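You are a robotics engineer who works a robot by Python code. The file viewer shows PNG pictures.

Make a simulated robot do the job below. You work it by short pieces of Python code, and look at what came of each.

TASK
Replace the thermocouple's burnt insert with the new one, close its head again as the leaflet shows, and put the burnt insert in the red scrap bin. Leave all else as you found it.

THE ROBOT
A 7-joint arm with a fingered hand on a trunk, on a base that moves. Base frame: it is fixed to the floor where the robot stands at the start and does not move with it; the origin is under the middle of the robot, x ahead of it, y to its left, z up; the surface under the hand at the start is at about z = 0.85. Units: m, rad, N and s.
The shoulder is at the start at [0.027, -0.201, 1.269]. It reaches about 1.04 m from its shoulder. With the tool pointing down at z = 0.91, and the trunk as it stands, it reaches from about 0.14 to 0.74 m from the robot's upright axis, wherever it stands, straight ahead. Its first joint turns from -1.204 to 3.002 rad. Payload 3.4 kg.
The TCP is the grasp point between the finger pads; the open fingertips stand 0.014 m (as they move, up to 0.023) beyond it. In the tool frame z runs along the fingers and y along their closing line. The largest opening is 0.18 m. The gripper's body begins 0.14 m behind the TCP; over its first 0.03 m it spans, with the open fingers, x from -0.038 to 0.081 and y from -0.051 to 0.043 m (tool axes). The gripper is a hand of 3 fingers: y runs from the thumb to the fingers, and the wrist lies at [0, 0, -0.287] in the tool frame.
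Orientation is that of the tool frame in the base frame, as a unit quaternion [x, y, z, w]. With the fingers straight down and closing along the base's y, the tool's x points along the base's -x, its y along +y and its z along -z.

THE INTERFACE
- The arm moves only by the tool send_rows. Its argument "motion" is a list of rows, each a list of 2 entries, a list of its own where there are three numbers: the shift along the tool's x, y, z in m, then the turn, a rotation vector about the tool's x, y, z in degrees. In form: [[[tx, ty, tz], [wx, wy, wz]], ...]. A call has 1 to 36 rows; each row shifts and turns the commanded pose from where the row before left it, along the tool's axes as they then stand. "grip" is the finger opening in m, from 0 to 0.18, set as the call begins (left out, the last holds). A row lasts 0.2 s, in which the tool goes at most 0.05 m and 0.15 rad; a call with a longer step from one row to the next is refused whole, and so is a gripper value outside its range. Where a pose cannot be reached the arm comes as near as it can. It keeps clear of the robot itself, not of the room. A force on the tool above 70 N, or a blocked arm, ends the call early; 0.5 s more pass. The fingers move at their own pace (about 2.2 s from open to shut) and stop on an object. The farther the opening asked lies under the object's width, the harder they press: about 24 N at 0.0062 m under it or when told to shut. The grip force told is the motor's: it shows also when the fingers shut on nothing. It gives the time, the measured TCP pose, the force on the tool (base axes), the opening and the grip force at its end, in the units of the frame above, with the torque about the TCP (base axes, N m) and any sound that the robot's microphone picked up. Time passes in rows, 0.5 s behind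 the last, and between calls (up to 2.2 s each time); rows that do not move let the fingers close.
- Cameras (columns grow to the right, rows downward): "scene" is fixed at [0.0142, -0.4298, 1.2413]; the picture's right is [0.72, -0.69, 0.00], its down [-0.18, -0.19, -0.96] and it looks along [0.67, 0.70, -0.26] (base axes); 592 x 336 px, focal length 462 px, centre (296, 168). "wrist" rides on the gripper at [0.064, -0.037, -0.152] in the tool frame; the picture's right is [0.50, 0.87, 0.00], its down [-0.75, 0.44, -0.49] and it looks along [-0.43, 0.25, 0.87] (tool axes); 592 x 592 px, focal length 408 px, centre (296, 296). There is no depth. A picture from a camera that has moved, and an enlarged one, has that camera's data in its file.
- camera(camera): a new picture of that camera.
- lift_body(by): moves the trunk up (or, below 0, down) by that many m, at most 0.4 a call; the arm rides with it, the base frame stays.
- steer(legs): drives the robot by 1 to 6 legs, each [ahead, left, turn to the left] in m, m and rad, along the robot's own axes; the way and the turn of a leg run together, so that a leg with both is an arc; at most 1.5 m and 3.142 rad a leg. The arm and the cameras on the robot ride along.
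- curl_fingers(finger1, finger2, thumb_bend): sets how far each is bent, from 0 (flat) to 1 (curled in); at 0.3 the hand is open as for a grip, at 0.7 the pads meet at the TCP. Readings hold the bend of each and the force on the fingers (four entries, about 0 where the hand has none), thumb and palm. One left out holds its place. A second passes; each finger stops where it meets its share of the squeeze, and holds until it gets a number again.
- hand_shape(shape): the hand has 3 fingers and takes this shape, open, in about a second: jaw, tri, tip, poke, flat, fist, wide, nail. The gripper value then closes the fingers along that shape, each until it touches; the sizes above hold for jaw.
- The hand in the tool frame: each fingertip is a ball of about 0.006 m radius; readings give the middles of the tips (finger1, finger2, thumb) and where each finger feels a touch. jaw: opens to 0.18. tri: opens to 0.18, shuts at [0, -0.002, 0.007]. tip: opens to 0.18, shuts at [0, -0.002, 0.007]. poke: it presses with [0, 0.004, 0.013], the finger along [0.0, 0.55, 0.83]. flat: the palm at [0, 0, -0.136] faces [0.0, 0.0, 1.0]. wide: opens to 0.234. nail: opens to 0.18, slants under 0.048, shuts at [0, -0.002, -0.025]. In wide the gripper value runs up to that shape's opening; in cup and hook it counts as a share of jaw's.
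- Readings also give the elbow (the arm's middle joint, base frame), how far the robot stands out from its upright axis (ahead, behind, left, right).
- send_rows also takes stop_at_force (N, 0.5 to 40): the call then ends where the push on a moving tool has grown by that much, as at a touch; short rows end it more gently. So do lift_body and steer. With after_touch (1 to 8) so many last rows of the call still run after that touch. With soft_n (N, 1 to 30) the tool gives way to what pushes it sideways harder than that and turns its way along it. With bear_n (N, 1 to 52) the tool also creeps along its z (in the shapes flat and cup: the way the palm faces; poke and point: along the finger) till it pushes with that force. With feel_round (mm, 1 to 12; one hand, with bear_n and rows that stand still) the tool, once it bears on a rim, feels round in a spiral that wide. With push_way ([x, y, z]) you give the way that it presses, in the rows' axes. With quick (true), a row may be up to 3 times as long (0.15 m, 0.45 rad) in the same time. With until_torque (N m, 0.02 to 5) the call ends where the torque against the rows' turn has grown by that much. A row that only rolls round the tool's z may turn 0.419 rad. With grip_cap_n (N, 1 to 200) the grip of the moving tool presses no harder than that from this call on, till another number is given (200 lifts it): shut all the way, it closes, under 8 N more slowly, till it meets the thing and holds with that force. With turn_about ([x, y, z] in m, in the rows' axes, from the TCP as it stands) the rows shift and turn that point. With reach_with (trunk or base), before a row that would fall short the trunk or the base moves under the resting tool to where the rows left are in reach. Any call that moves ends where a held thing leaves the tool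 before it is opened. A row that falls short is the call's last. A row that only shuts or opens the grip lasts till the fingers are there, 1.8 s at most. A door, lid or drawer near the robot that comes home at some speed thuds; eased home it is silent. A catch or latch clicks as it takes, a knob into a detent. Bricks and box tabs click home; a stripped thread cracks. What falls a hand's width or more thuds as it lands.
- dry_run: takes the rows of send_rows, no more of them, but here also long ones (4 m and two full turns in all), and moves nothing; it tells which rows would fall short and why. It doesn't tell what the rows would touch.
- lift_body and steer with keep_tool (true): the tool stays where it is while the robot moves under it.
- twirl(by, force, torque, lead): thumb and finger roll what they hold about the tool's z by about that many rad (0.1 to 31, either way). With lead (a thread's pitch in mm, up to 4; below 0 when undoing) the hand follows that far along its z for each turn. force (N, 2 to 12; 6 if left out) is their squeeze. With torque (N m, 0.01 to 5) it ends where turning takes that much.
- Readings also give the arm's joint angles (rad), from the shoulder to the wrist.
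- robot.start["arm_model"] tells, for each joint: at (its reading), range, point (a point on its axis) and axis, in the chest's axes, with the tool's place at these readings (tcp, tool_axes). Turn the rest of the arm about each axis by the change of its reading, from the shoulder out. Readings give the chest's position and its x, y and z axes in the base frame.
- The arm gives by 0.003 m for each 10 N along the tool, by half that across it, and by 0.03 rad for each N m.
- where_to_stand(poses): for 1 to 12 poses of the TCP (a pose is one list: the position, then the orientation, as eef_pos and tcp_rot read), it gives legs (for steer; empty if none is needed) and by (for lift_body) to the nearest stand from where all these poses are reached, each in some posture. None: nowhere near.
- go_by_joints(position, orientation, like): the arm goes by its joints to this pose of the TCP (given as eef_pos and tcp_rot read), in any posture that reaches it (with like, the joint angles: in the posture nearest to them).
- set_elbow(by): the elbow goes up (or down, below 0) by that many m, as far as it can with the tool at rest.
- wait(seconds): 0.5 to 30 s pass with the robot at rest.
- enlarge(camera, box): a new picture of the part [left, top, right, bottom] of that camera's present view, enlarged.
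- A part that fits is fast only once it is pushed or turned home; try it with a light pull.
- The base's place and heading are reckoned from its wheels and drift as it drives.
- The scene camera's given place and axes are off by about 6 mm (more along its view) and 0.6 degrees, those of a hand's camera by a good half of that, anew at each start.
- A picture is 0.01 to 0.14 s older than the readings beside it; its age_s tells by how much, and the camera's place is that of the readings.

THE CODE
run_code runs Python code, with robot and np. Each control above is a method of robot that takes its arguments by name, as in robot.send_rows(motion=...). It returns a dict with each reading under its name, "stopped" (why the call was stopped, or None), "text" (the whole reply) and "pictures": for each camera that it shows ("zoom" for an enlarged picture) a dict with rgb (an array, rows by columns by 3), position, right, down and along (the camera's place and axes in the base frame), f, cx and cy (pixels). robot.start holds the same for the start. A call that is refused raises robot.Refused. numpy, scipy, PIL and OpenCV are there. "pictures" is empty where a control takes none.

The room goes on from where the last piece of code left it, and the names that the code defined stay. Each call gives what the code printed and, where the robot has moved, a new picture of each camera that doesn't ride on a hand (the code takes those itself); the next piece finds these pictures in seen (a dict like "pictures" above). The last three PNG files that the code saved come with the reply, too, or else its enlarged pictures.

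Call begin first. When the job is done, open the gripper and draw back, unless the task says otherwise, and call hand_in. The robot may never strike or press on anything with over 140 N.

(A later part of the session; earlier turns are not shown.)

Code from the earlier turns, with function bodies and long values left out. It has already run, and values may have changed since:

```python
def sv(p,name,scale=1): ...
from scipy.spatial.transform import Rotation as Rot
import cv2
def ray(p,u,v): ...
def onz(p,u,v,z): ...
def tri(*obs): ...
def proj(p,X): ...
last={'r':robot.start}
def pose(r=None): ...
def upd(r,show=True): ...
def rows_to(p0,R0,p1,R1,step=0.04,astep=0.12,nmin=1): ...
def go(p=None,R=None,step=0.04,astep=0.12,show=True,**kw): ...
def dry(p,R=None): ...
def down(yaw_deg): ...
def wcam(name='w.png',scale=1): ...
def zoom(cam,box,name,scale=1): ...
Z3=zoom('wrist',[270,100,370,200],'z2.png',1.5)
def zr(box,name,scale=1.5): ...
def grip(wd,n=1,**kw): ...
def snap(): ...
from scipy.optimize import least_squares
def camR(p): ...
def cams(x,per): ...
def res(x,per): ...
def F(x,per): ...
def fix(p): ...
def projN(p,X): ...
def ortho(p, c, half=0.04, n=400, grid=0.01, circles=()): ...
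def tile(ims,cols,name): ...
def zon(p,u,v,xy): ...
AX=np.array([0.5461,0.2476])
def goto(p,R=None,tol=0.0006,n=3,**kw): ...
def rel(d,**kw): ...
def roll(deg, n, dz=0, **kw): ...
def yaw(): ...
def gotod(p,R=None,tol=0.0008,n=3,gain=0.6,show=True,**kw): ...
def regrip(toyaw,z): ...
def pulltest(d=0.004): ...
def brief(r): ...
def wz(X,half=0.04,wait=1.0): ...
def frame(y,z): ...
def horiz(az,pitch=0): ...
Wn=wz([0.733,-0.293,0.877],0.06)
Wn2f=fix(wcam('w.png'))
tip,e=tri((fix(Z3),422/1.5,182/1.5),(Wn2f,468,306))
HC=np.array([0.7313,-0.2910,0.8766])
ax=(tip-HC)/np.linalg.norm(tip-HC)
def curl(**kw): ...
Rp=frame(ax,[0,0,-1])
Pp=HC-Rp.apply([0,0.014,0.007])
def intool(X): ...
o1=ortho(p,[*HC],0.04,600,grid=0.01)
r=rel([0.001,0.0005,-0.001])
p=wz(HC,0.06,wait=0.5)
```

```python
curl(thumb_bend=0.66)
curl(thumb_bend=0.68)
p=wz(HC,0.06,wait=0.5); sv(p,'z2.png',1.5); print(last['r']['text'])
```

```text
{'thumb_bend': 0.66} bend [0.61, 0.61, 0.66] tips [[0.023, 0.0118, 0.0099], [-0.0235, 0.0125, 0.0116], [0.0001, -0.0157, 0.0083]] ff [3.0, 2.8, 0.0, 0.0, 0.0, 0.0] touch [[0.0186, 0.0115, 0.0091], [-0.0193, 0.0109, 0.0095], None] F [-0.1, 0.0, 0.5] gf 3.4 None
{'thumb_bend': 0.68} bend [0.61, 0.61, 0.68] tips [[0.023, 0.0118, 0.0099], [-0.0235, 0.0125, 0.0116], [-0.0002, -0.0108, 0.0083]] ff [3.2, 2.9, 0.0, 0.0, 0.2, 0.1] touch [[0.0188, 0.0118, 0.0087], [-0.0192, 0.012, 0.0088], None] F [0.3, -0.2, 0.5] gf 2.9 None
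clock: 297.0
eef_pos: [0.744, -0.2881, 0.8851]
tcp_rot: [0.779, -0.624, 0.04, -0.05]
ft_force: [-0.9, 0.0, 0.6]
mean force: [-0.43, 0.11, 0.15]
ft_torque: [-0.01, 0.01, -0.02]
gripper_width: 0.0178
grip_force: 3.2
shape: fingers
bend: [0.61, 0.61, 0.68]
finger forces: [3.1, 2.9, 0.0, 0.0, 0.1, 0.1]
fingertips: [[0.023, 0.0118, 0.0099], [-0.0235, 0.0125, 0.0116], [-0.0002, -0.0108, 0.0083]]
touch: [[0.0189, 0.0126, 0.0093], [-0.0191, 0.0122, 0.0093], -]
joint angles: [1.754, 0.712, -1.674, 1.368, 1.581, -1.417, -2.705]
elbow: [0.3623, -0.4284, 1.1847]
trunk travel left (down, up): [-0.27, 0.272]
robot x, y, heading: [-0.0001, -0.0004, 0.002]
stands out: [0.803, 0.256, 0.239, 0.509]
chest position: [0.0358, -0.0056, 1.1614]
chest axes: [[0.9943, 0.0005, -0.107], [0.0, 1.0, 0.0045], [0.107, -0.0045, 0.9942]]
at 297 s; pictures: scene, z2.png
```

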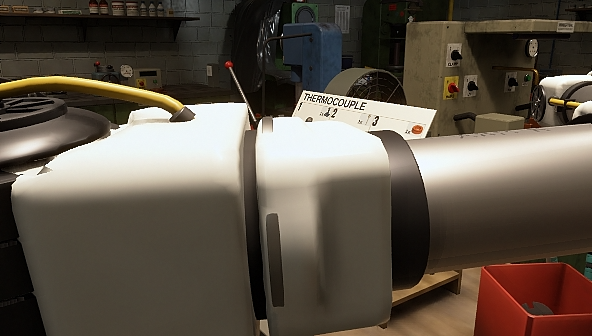

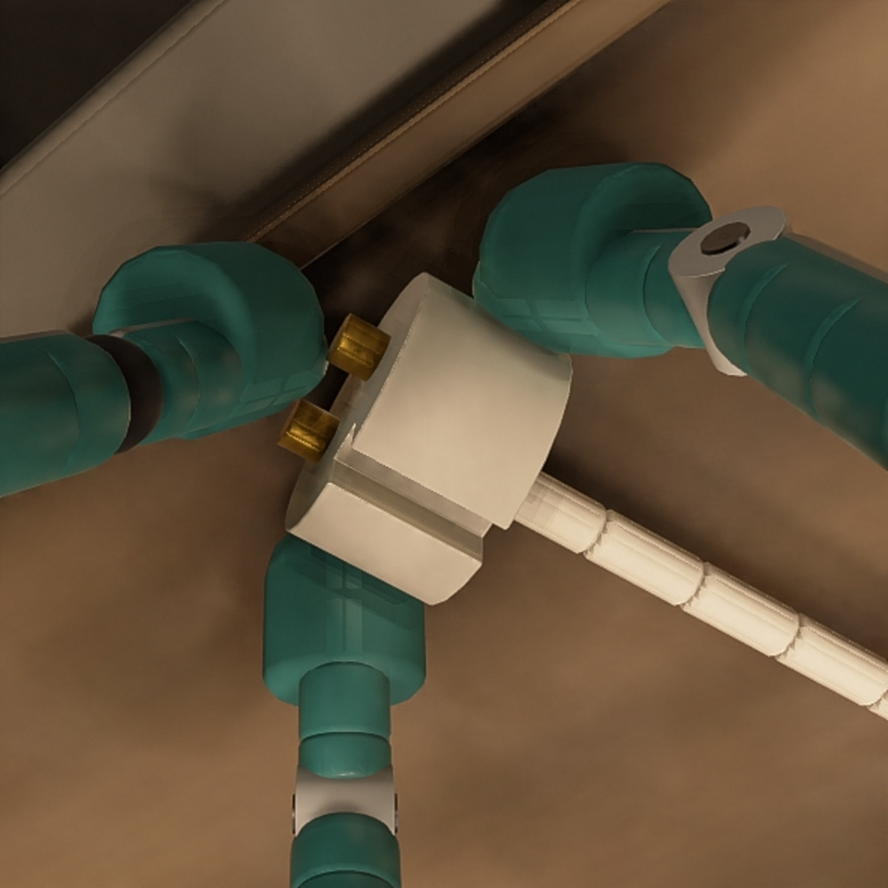

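```python
curl(finger1=0.7,finger2=0.7,thumb_bend=0.70)
p=wz(HC,0.06,wait=0.5); sv(p,'z2.png',1.5); print(last['r']['finger forces'],last['r']['fingertips'])
```

```text
{'finger1': 0.7, 'finger2': 0.7, 'thumb_bend': 0.7} bend [0.61, 0.61, 0.72] tips [[0.0215, 0.0117, 0.0112], [-0.0224, 0.0125, 0.0107], [-0.0007, -0.0039, 0.0055]] ff [4.8, 4.7, 0.0, 0.0, 5.8, 0.0] touch [[0.0177, 0.0126, 0.01], [-0.0187, 0.0124, 0.0091], [-0.0002, -0.0012, 0.0041]] F [0.4, 1.2, 0.0] gf 7.9 None
[4.8, 4.7, 0.0, 0.1, 5.8, 0.0] [[0.0221, 0.0129, 0.0111], [-0.0224, 0.0125, 0.0107], [-0.0002, -0.0029, 0.006]]
at 298 s; pictures: scene, z2.png
```

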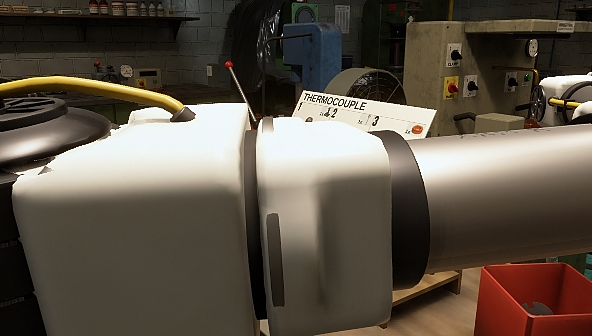

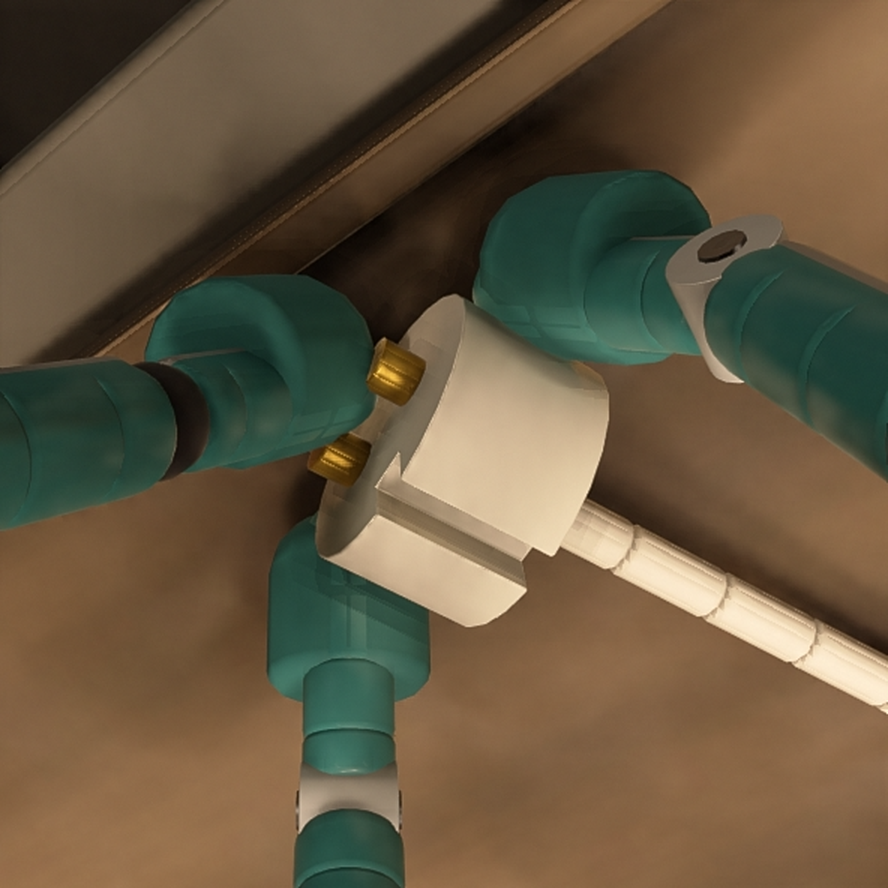

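```python
curl(thumb_bend=0.6)
curl(finger1=0.565,finger2=0.565,thumb_bend=0.565)
p=wz(HC,0.06,wait=1); sv(p,'z2.png',1.5); pA=p; pAf=fix(wcam('w.png'))
tile([ortho(p,[*HC],0.04,600,grid=0.01)],1,'a.png')
```

```text
{'thumb_bend': 0.6} bend [0.61, 0.61, 0.62] tips [[0.0218, 0.0107, 0.0105], [-0.0214, 0.0097, 0.0095], [0.0003, -0.024, 0.0067]] ff [4.8, 4.8, 0.0, 0.1, 0.0, 0.0] touch [[0.0177, 0.011, 0.0091], [-0.0179, 0.01, 0.0095], None] F [0.2, -0.1, 0.0] gf 4.4 None
{'finger1': 0.565, 'finger2': 0.565, 'thumb_bend': 0.565} bend [0.56, 0.56, 0.56] tips [[0.0322, 0.0176, 0.0082], [-0.0337, 0.0176, 0.0076], [-0.0001, -0.0381, 0.0069]] ff [0.0, 0.0, 0.0, 0.0, 0.0, 0.0] touch None F [0.0, 0.0, 0.9] gf 0.0 None
at 301 s; pictures: scene, z2.png, w.png, a.png
```

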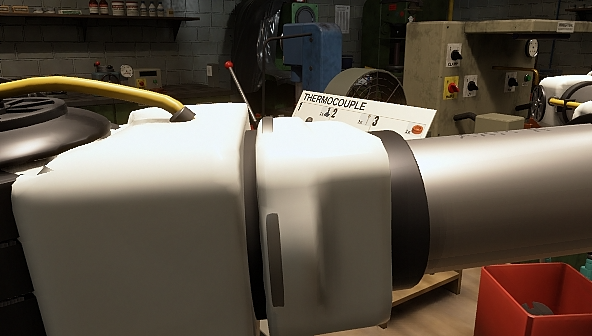

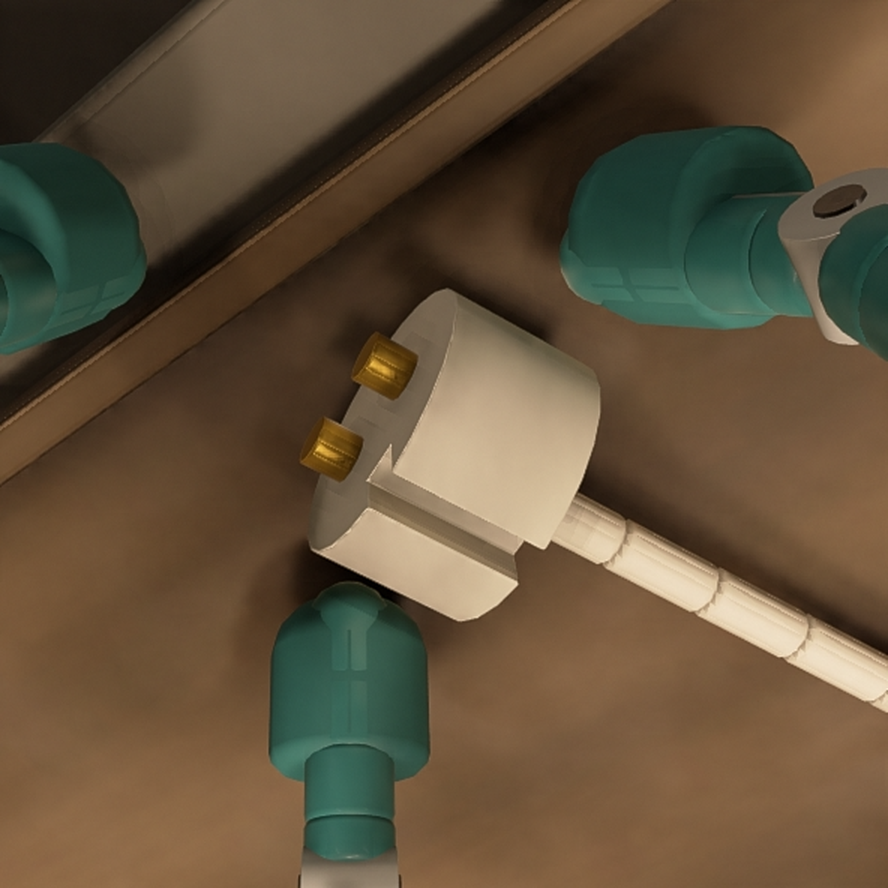

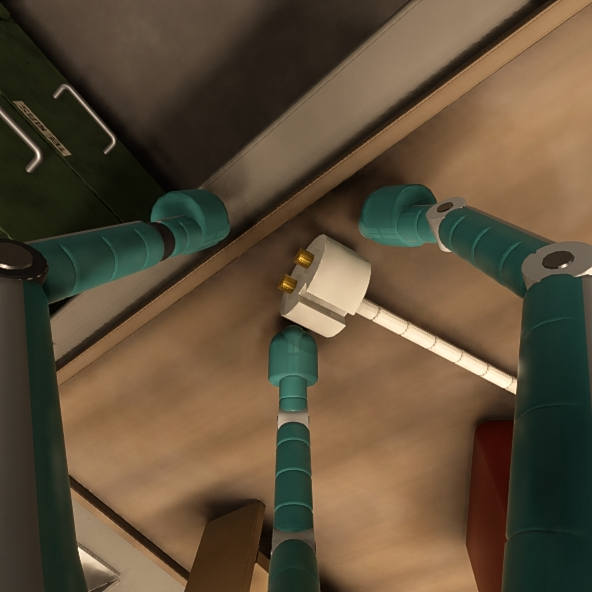

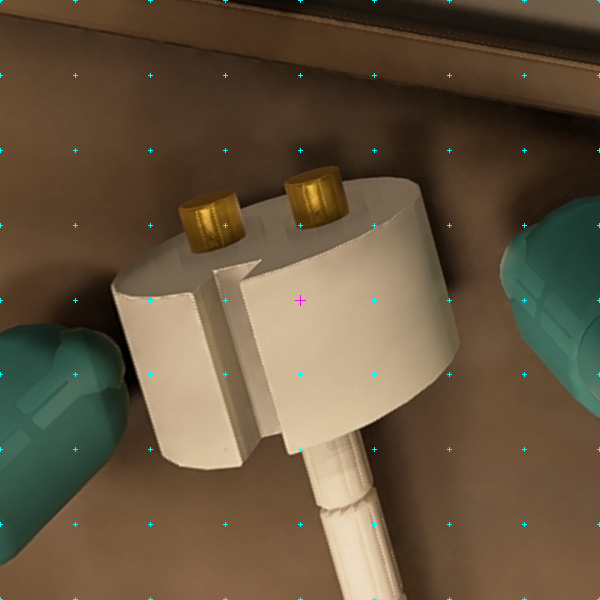

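```python
HC=np.array([0.7310,-0.2895,0.8766]); ax=(tip-HC)/np.linalg.norm(tip-HC)
Rp=frame(ax,[0,0,-1]); Pp=HC-Rp.apply([0,-0.0025,0.0068]); print(Pp)
r=grip(0.064)
r=gotod(Pp,Rp,step=0.004,stop_at_force=3); print(intool(HC))
p=wz(HC,0.06,wait=0.5); o1=ortho(p,[*HC],0.045,600,grid=0.01)
r=grip(0.046,n=2,grip_cap_n=8)
p=wz(HC,0.06,wait=0.5); o2=ortho(p,[*HC],0.045,600,grid=0.01)
tile([o1,o2],2,'a.png')
```

```text
[ 0.7278 -0.2903  0.8831]
w 0.0628 gf 0.0 tips [[0.0326, 0.0191, 0.0082], [-0.0328, 0.0189, 0.0064], [-0.0001, -0.0381, 0.0069]] ff [0.0, 0.1, 0.0, 0.0, 0.0, 0.0] F [0.3, -0.8, -0.4] T [-0.05, 0.04, -0.01] None
pos [0.7272, -0.2904, 0.8831] rot [0.783, -0.619, 0.038, -0.046] F [-0.7, -0.1, 0.6] T [-0.05, 0.0, 0.02] w 0.0633 gf 0.1 chest 1.1614  
[-0.     -0.0031  0.0069]
w 0.045 gf 0.1 tips [[0.0248, 0.0157, 0.0077], [-0.0252, 0.0153, 0.007], [0.0008, -0.0292, 0.0075]] ff [0.0, 0.0, 0.0, 0.1, 0.0, 0.0] F [0.1, 0.6, 0.0] T [-0.05, 0.02, 0.0] None
at 305 s; pictures: scene, a.png
```

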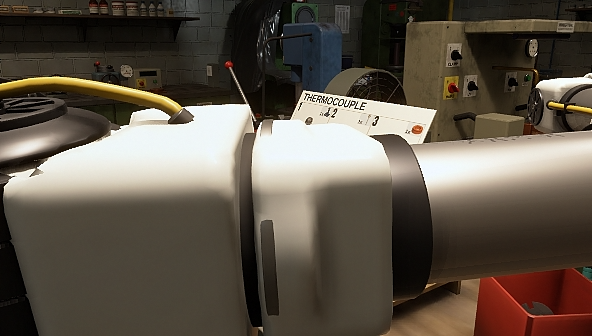

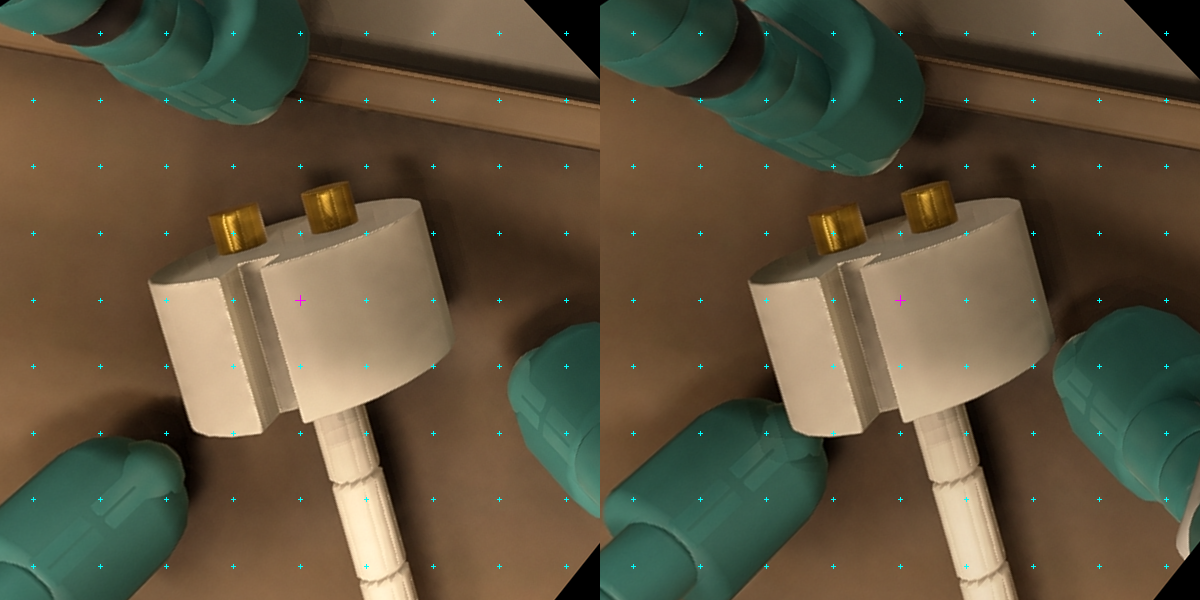

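```python
r=grip(0.0,n=3,grip_cap_n=8); print(r.get('touch'))
p=wz(HC,0.06,wait=0.5); o1=ortho(p,[*HC],0.045,600,grid=0.01)
r=grip(0.0,n=3,grip_cap_n=14); print(r.get('touch'))
p=wz(HC,0.06,wait=0.5); o2=ortho(p,[*HC],0.045,600,grid=0.01)
tile([o1,o2],2,'a.png'); wcam('w.png');
```

```text
w 0.0303 gf 6.0 tips [[0.0161, 0.0099, 0.0063], [-0.0171, 0.0087, 0.0063], [0.0002, -0.02, 0.0077]] ff [4.6, 3.4, 0.1, 0.1, 6.8, 0.1] F [-0.4, -0.2, -1.0] T [0.0, 0.03, 0.02] None
[[0.0136, 0.008, 0.0063], [-0.0116, 0.009, 0.0052], [-0.0001, -0.0186, 0.003]]
w 0.03 gf 9.6 tips [[0.0166, 0.0089, 0.0057], [-0.0157, 0.0089, 0.0066], [0.0007, -0.0203, 0.0059]] ff [7.2, 5.8, 0.0, 0.0, 11.9, 0.0] F [0.4, 0.5, 0.4] T [-0.02, 0.08, -0.01] None
[[0.014, 0.0056, 0.0057], [-0.0121, 0.0078, 0.0051], [-0.0006, -0.0196, 0.0023]]
at 309 s; pictures: scene, a.png, w.png
```

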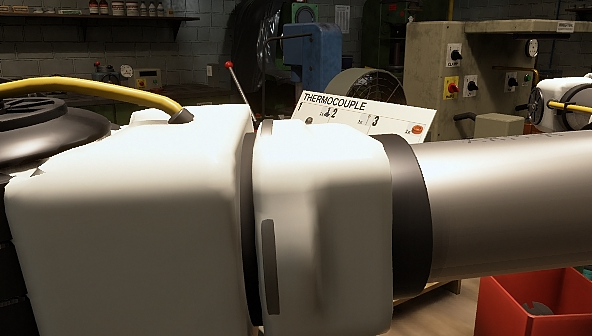

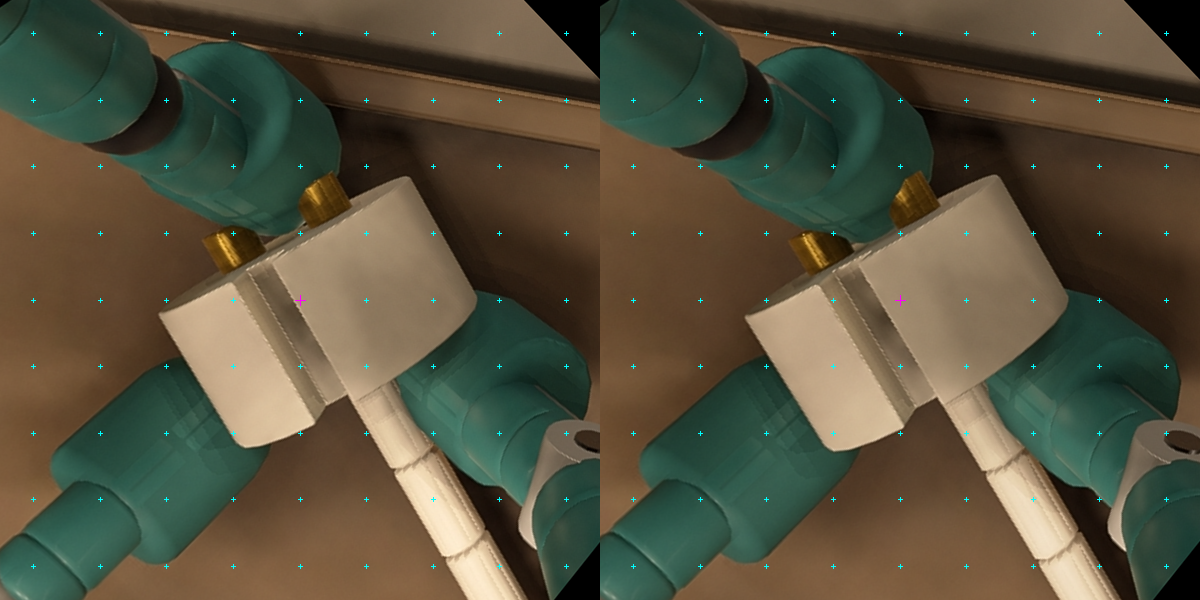

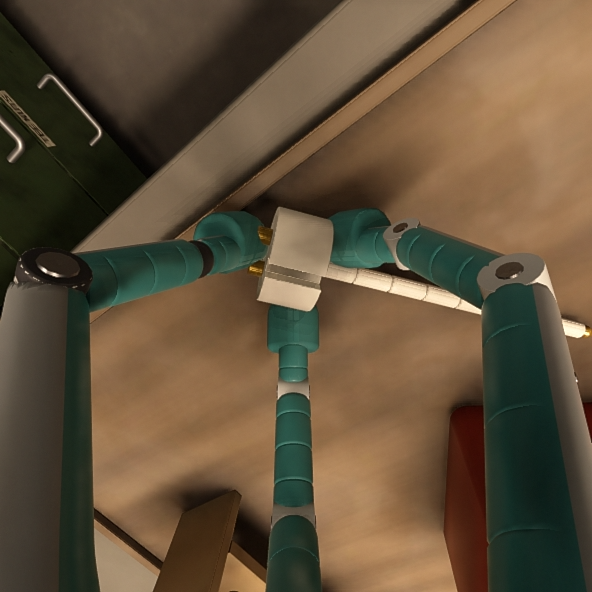

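```python
pa=fix(robot.enlarge(camera='wrist',box=[235,180,395,340])['pictures']['zoom']); sv(pa,'z1.png',1.5)
pb=fix(robot.enlarge(camera='wrist',box=[492,280,592,380])['pictures']['zoom']); sv(pb,'z2.png',1)
pc=fix(robot.enlarge(camera='wrist',box=[340,200,500,360])['pictures']['zoom']); sv(pc,'z3.png',1.5)
# bead joints along the axis, from the earlier view
H0=np.array([0.7313,-0.2910,0.8766]); a0=(tip-H0)/np.linalg.norm(tip-H0)
def along_axis(p,u,v):
    o,d=ray(p,u,v); A=np.c_[a0,-d]; t=np.linalg.lstsq(A,o-H0,rcond=None)[0]; return t[0],np.linalg.norm(H0+t[0]*a0-o-t[1]*d)
for uv in [(624,567),(725,624),(820,680)]: print(along_axis(Wn,uv[0]/1.5,uv[1]/1.5))
for uv in [(437,252),(463,397),(492,540),(519,681),(545,817)]: print(along_axis(fix(Z3),uv[0]/1.5,uv[1]/1.5))
```

```text
(np.float64(0.027276129510792984), np.float64(0.0003869276348055777))
(np.float64(0.04359993241663176), np.float64(0.0005914287871389817))
(np.float64(0.059629376301153746), np.float64(0.0005030814712697733))
(np.float64(0.13860808439832822), np.float64(5.7006351966364185e-05))
(np.float64(0.1228963504929482), np.float64(0.0001843296965645819))
(np.float64(0.10686824002999168), np.float64(6.671686886734342e-05))
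(np.float64(0.0906472075135128), np.float64(0.0001383137535299319))
(np.float64(0.07455426098600852), np.float64(0.0002043945399468196))
at 309 s; pictures: z1.png, z2.png, z3.png
```

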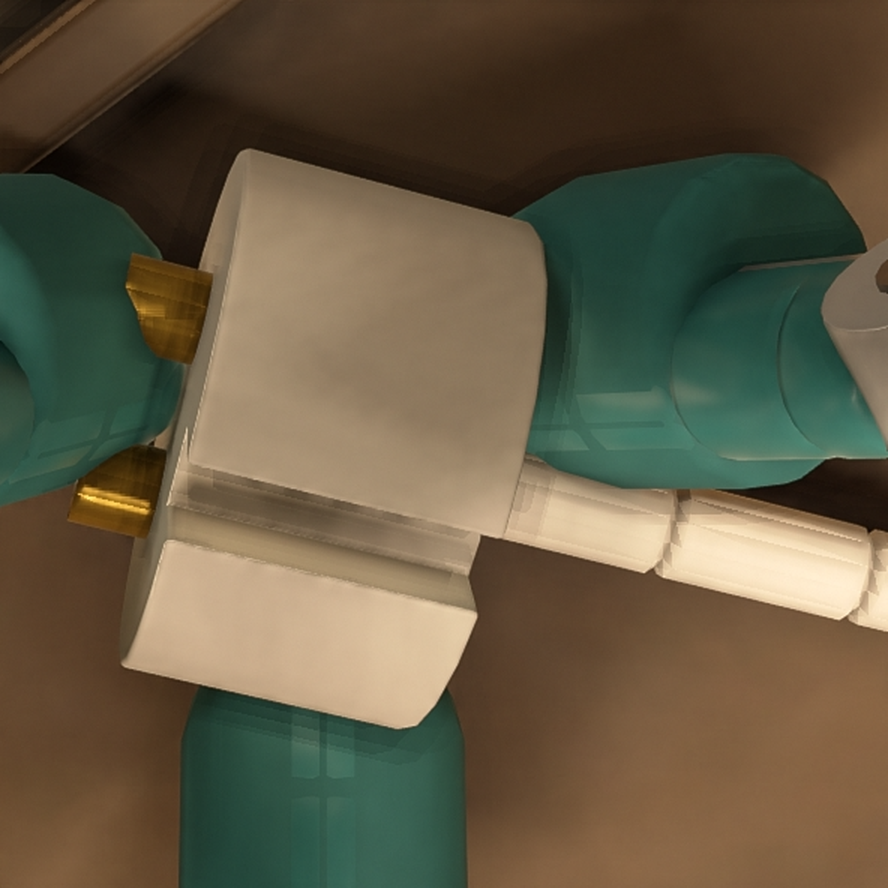

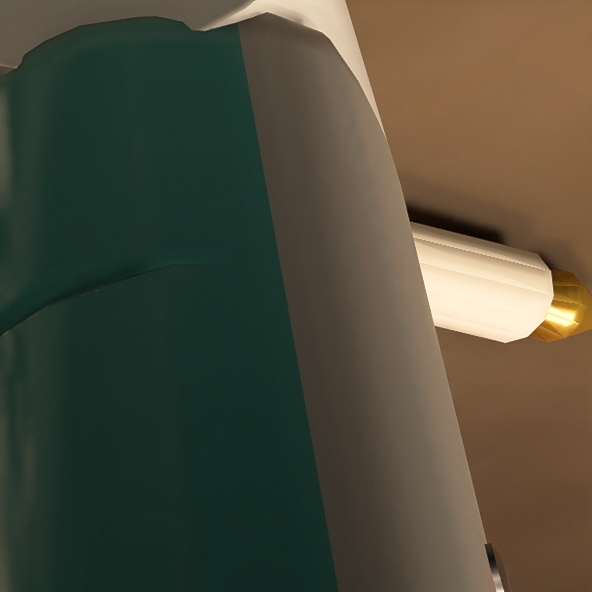

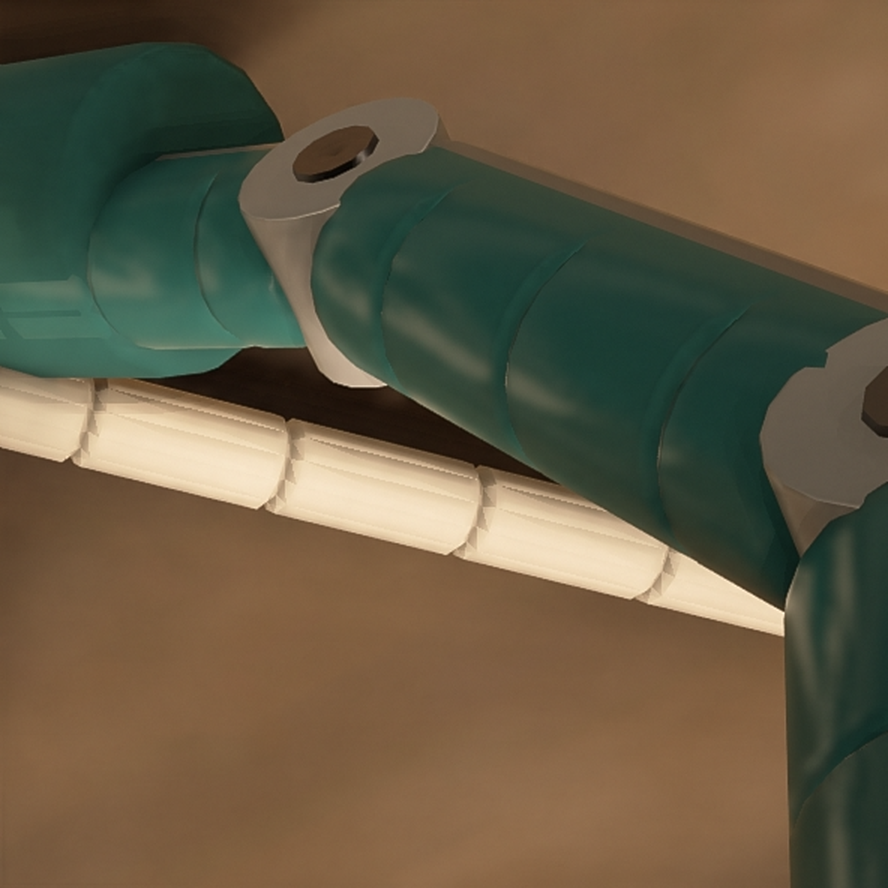

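```python
# insert frame: origin head centre, z toward the tip, x toward the visible slot
def fitpose(obs,R0,t0):
    def F(x):
        R=Rot.from_rotvec(x[3:])*R0; t=t0+x[:3]
        return np.concatenate([(proj(p,R.apply(m)+t)-np.array(uv))/p['f']*1000 for p,m,uv in obs])
    s=least_squares(F,np.zeros(6),x_scale=0.01)
    print('resid mrad',np.round(s.fun,1))
    return Rot.from_rotvec(s.x[3:])*R0,t0+s.x[:3]
def insR(a,up):
    a=np.array(a,float);a/=np.linalg.norm(a);x=np.array(up,float)-a*(a@up);x/=np.linalg.norm(x);return Rot.from_matrix(np.c_[x,np.cross(a,x),a])
R0=insR(ax,np.array([0,0,1.])); print(R0.apply([0,1,0]))
k=1/1.5
obs=[(pa,[0.0188,-0.003,-0.011],(192*k,462*k)),(pa,[0.0188,0.003,-0.011],(166*k,541*k)),(pa,[0.0188,-0.003,0.011],(503*k,537*k)),(pa,[0.0188,0.003,0.011],(477*k,614*k)),
(pc,[0,0,0.027],(85*k,420*k)),(pc,[0,0,0.043],(275*k,464*k)),(pc,[0,0,0.059],(463*k,510*k)),(pb,[0,0,0.139],(538,306))]
Ri,ti=fitpose(obs,R0,HC)
pT,RT=pose()
print('world',ti,Ri.apply([0,0,1]),'tip',ti+Ri.apply([0,0,0.146]))
print('tool',intool(ti),(RT.inv()*Ri).apply([0,0,1]),(RT.inv()*Ri).apply([1,0,0]))
```

```text
[-0.2278  0.9737 -0.    ]
resid mrad [-1.  -0.4  1.5 -0.1 -0.8  0.1 -0.2  0.1 -0.6 -0.9  0.6  0.7  0.8  0.9 -0.3 -0.5]
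world [ 0.7296 -0.292   0.8765] [-0.8752 -0.4725 -0.1043] tip [ 0.6018 -0.361   0.8613]
tool [ 0.0025 -0.0008  0.0063] [ 0.2576  0.9662 -0.0076] [ 0.0802 -0.0292 -0.9964]
at 309 s; pictures: none, as the robot has not moved
```

```python
before=fix(snap())
r=go(pose()[0]+[0,0,0.02],step=0.003); print(r['finger forces'],r['fingertips'],r.get('touch'))
r=upd(robot.wait(seconds=2)); print(r['mean force'],r['finger forces'])
after=fix(snap())
tile([before['rgb'],after['rgb']],2,'a.png')
```

```text
pos [0.7255, -0.2903, 0.9014] rot [0.783, -0.62, 0.037, -0.045] F [0.4, 0.7, -1.1] T [0.03, -0.03, -0.02] w 0.0294 gf 14.4 chest 1.1614  
[12.0, 9.1, 0.1, 0.1, 19.5, 0.1] [[0.0161, 0.0081, 0.0061], [-0.0146, 0.0076, 0.0063], [-0.0009, -0.0181, 0.0062]] [[0.0139, 0.0061, 0.005], [-0.0116, 0.0073, 0.005], [0.0, -0.0194, 0.0007]]
pos [0.7255, -0.2905, 0.9015] rot [0.783, -0.62, 0.037, -0.045] F [-1.4, -0.3, -0.5] T [0.0, 0.0, -0.01] w 0.0296 gf 13.9 chest 1.1614  
[-0.14, 0.02, -1.06] [12.7, 9.7, 0.0, 0.0, 19.8, 0.1]
at 313 s; pictures: scene, a.png
```

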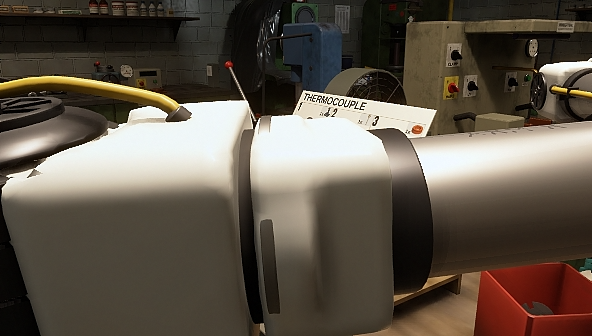

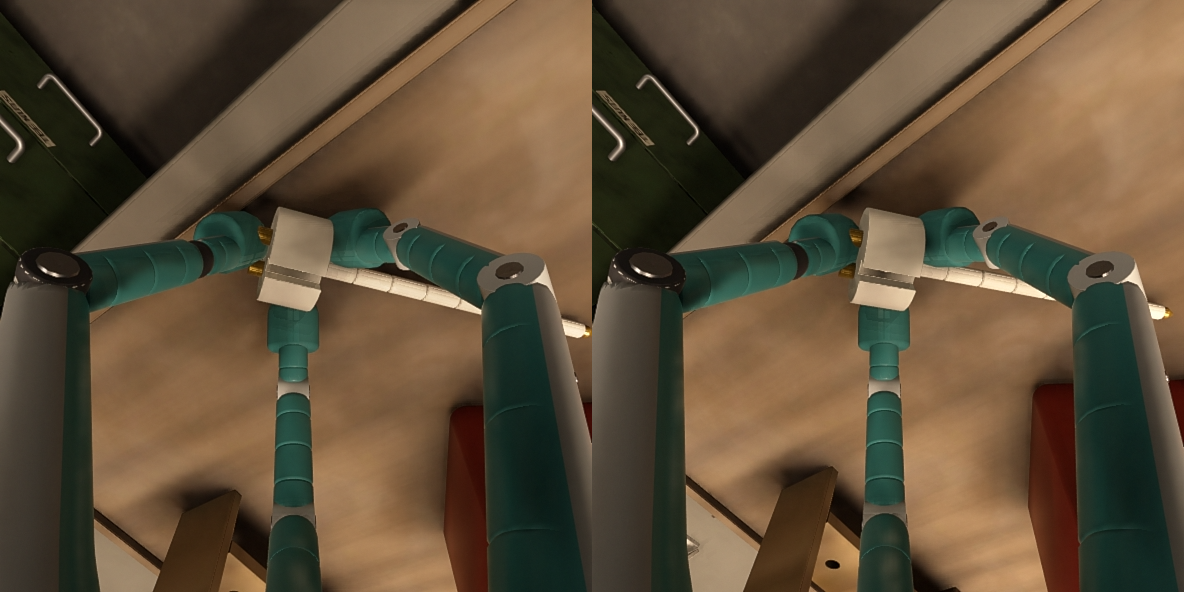

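```python
pa=fix(robot.enlarge(camera='wrist',box=[235,180,395,340])['pictures']['zoom']); sv(pa,'z1.png',1.5)
pb=fix(robot.enlarge(camera='wrist',box=[492,265,592,365])['pictures']['zoom']); sv(pb,'z2.png',1)
pc=fix(robot.enlarge(camera='wrist',box=[340,200,500,360])['pictures']['zoom']); sv(pc,'z3.png',1.5)
```

```text
at 313 s; pictures: z1.png, z2.png, z3.png
```

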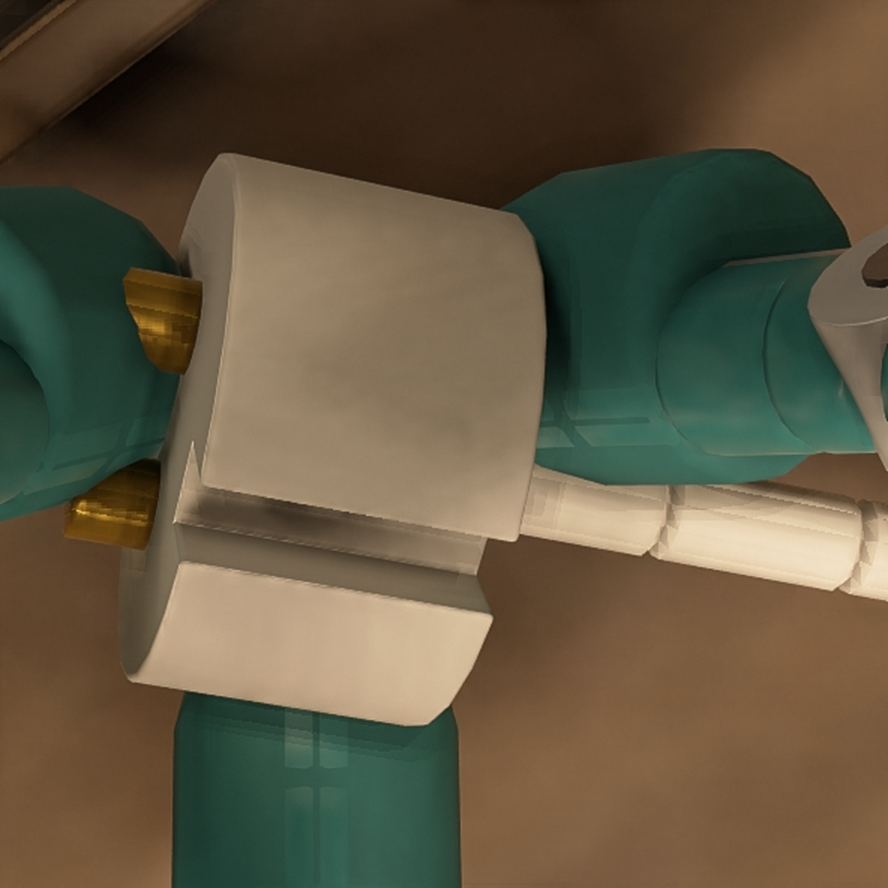

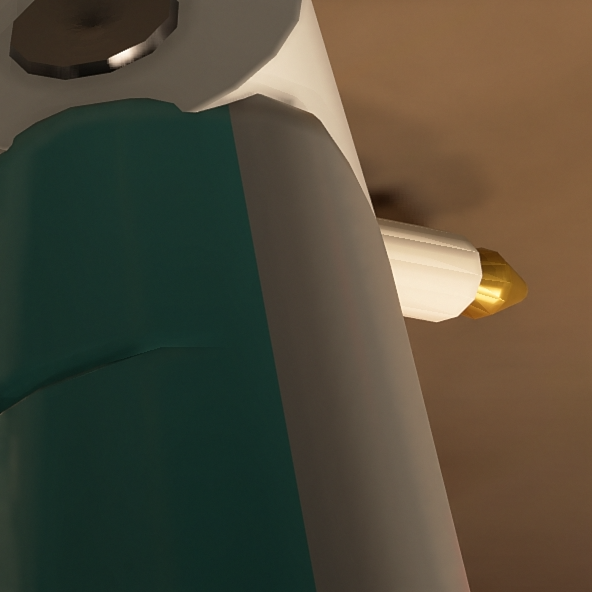

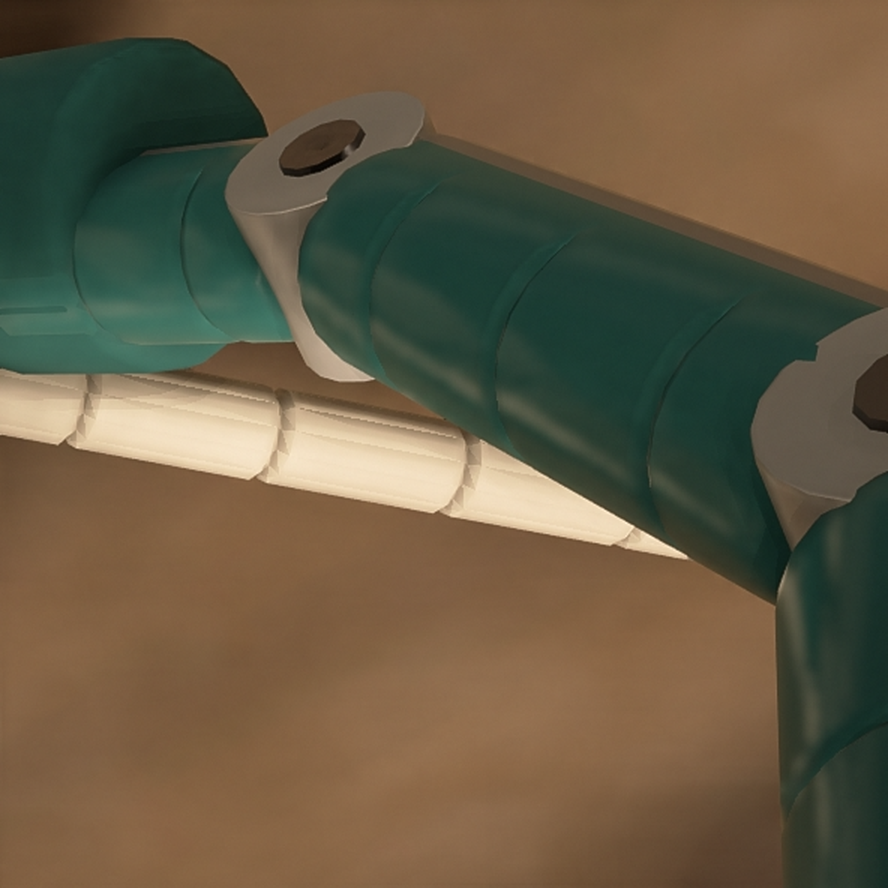

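```python
obs=[(pa,[0.0188,-0.003,-0.011],(205*k,486*k)),(pa,[0.0188,0.003,-0.011],(181*k,562*k)),(pa,[0.0188,-0.003,0.011],(517*k,540*k)),(pa,[0.0188,0.003,0.011],(492*k,616*k)),
(pc,[0,0,0.027],(79*k,406*k)),(pc,[0,0,0.043],(268*k,435*k)),(pc,[0,0,0.059],(457*k,469*k)),(pb,[0,0,0.146],(526,292))]
Ri,ti=fitpose(obs,Ri,ti)
pT,RT=pose()
print('world',ti,Ri.apply([0,0,1]),'tip',ti+Ri.apply([0,0,0.146]))
print('tool',intool(ti),(RT.inv()*Ri).apply([0,0,1]),(RT.inv()*Ri).apply([1,0,0]))
def goldtip(box=(492,265,592,365)):
    p=robot.enlarge(camera='wrist',box=list(box))['pictures']['zoom']; im=p['rgb'].astype(int)
    hsv=cv2.cvtColor(p['rgb'],cv2.COLOR_RGB2HSV)
    m=(hsv[...,1]>190)&(hsv[...,0]>14)&(hsv[...,0]<30)&(hsv[...,2]>70)
    ys,xs=np.nonzero(m); s=(box[2]-box[0])/592
    return (len(xs),round(box[0]+xs.mean()*s,2),round(box[1]+ys.mean()*s,2)) if len(xs) else None
print(goldtip())
for i in range(3):
    r=upd(robot.wait(seconds=3),False); print(goldtip(),r['finger forces'],r['gripper_width'])
```

```text
resid mrad [-1.1 -1.2  1.2  1.2  1.   0.2  1.7  1.1 -0.9 -2.4 -0.4  0.4 -3.   0.4  1.2  0.3]
world [ 0.7301 -0.294   0.8983] [-0.8513 -0.4814 -0.2086] tip [ 0.6058 -0.3643  0.8679]
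tool [ 0.0044 -0.0033  0.0036] [0.2731 0.9569 0.0986] [ 0.0991  0.0739 -0.9923]
(1808, np.float64(575.95), np.float64(312.92))
(1812, np.float64(577.06), np.float64(313.09)) [13.0, 11.0, 0.0, 0.1, 19.1, 0.0] 0.0289
(1807, np.float64(577.2), np.float64(314.28)) [13.2, 11.0, 0.0, 0.0, 18.7, 0.0] 0.0289
(1899, np.float64(580.91), np.float64(314.88)) [14.1, 11.3, 0.0, 0.1, 18.2, 0.1] 0.0281
at 322 s; pictures: scene, 441_zoom.png, 443_zoom.png, 445_zoom.png
```

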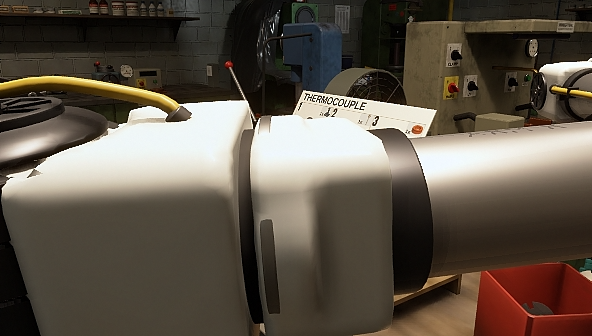

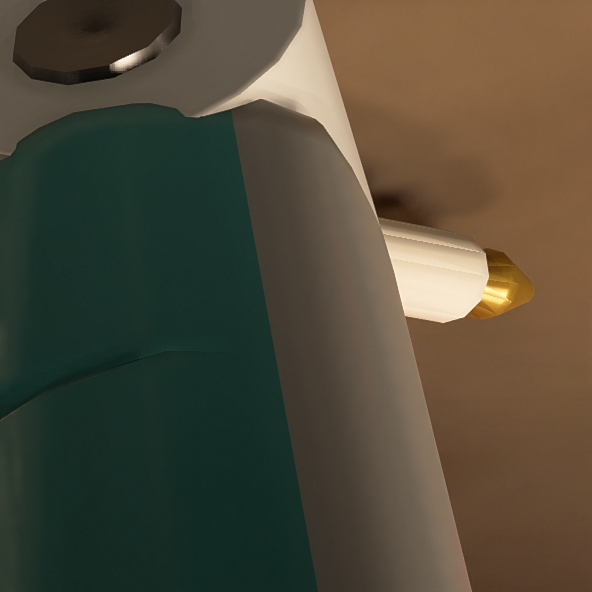

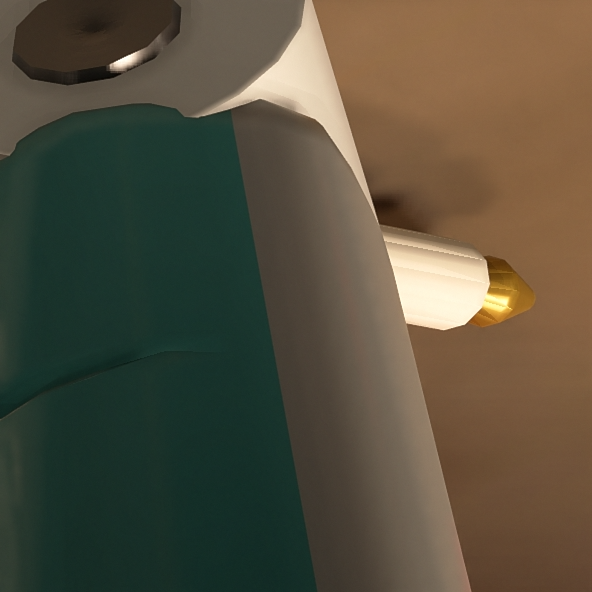

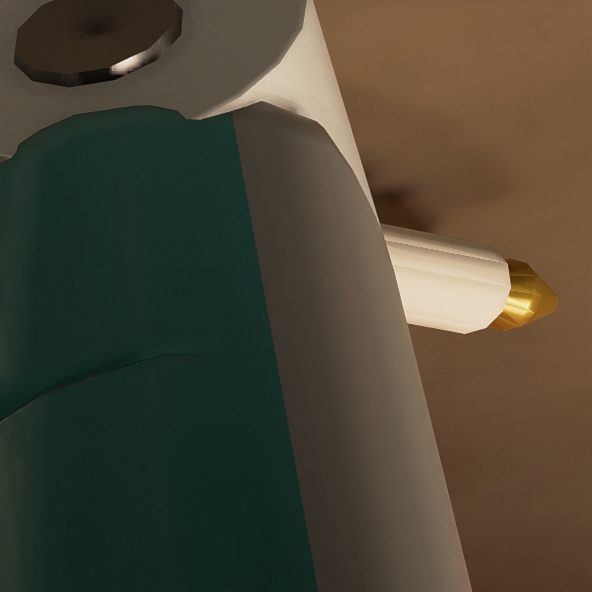

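```python
ims=[]
for i in range(6):
    r=upd(robot.wait(seconds=4),False); print(goldtip(),r['finger forces'],r['gripper_width'],r['fingertips'])
    ims.append(robot.enlarge(camera='wrist',box=[235,180,395,340])['pictures']['zoom']['rgb'])
tile(ims[::2]+[ims[-1]],2,'a.png'); wcam('w.png');
```

```text
(1870, np.float64(580.36), np.float64(316.38)) [13.7, 11.4, 0.0, 0.1, 17.9, 0.1] 0.028 [[0.0145, 0.009, 0.0063], [-0.0144, 0.0101, 0.0053], [0.0008, -0.0173, 0.0061]]
(1886, np.float64(580.37), np.float64(316.39)) [13.8, 11.2, 0.1, 0.0, 18.0, 0.0] 0.028 [[0.0145, 0.009, 0.0063], [-0.0144, 0.0101, 0.0053], [0.0008, -0.0173, 0.0061]]
(1878, np.float64(581.39), np.float64(315.76)) [13.6, 11.4, 0.1, 0.0, 15.9, 0.1] 0.028 [[0.0145, 0.009, 0.0063], [-0.0144, 0.0101, 0.0053], [0.0008, -0.0173, 0.0061]]
(1871, np.float64(580.71), np.float64(315.48)) [13.8, 10.8, 0.0, 0.0, 16.7, 0.0] 0.028 [[0.0145, 0.009, 0.0063], [-0.0144, 0.0101, 0.0053], [0.0008, -0.0173, 0.0061]]
(1849, np.float64(580.0), np.float64(316.84)) [13.9, 11.2, 0.1, 0.0, 16.3, 0.0] 0.0281 [[0.0145, 0.009, 0.0063], [-0.0144, 0.0101, 0.0053], [0.0008, -0.0173, 0.0061]]
(1852, np.float64(579.13), np.float64(320.06)) [14.1, 10.7, 0.0, 0.1, 17.3, 0.1] 0.0281 [[0.0145, 0.009, 0.0063], [-0.0144, 0.0101, 0.0053], [0.0008, -0.0173, 0.0061]]
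at 346 s; pictures: scene, a.png, w.png
```

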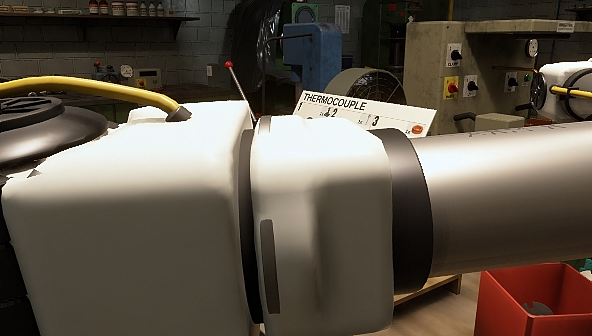

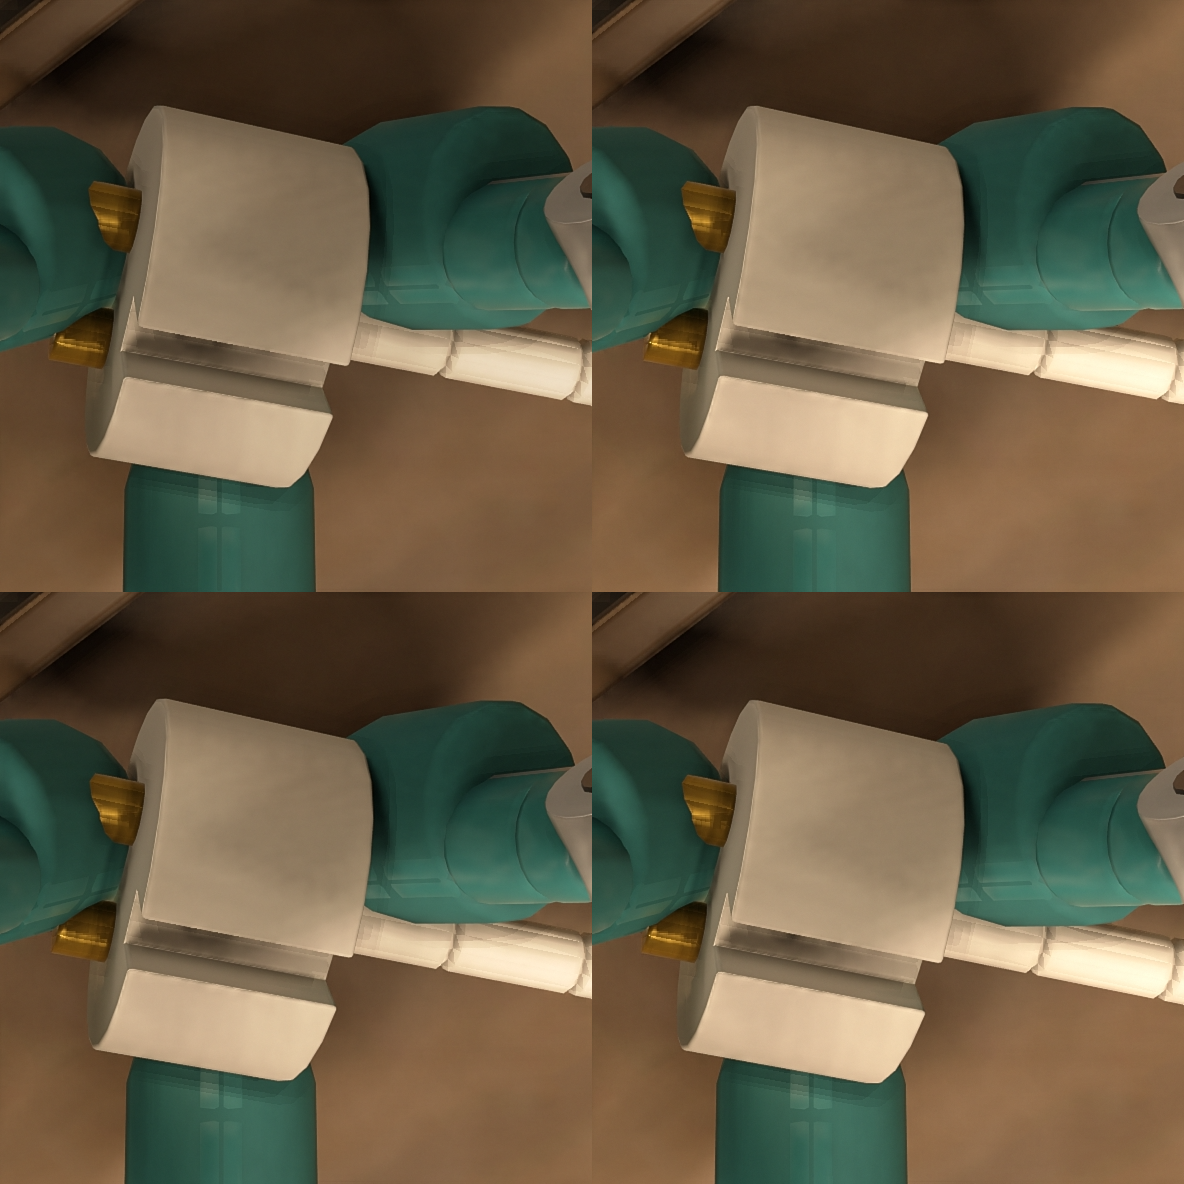

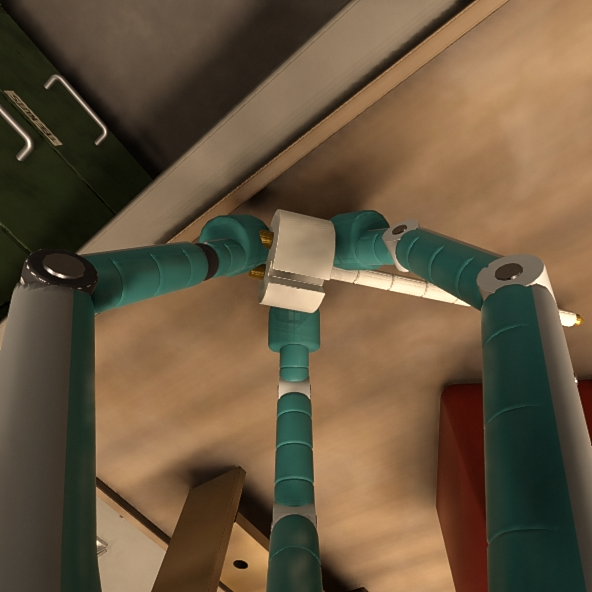

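```python
a_t=np.array([0.262,0.962,0.075]);a_t/=np.linalg.norm(a_t); c_t=np.array([0.003,-0.0015,0.005])
def upright(az,a_t):
    # tool rotation that sends a_t to straight down, tool z at azimuth az
    zp=np.array([0,0,1.])-a_t*a_t[2]; zp/=np.linalg.norm(zp)
    A=np.c_[a_t,zp,np.cross(a_t,zp)]
    d=np.array([0,0,-1.]);h=np.array([np.cos(np.radians(az)),np.sin(np.radians(az)),0])
    B=np.c_[d,h,np.cross(d,h)]
    return Rot.from_matrix(B@A.T)
def dryway(way):
    p0,R0=pose();rows=[]
    for p1,R1 in way:
        p1=np.array(p1,float); rows+=rows_to(p0,R0,p1,R1,0.12,0.35); p0,R0=p1,R1
    t=robot.dry_run(motion=rows)['text']; print(len(rows),t)
p0,R0=pose()
for az in [10,25,40]:
    Ru=upright(az,a_t)
    print(az,np.degrees((R0.inv()*Ru).magnitude()))
    dryway([(p0+[0,0,0.12],R0),([0.70,-0.28,1.13],Ru),([0.62,-0.1,1.2],Ru),([*AX,1.2],Ru),([*AX,1.06],Ru)])
```

```text
10 80.77129161795148
14 every row is in reach
fingertips at the last pose, as now bent (base frame): [[0.557, 0.237, 1.047], [0.553, 0.266, 1.055], [0.558, 0.245, 1.076]]
25 79.31070487417757
13 every row is in reach
fingertips at the last pose, as now bent (base frame): [[0.56, 0.24, 1.047], [0.548, 0.266, 1.055], [0.558, 0.248, 1.076]]
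40 80.20018690080947
13 would fall short: row 6 (row 6: joint 7 at its end (1 is at the shoulder); short by 0.005 m and 0.07 rad; another posture of the arm reaches the last pose; with reach_with the robot looks for a place from which the rows are in reach)
fingertips at the last pose, as now bent (base frame): [[0.561, 0.243, 1.048], [0.543, 0.265, 1.056], [0.558, 0.25, 1.077]]
at 346 s; pictures: scene
```

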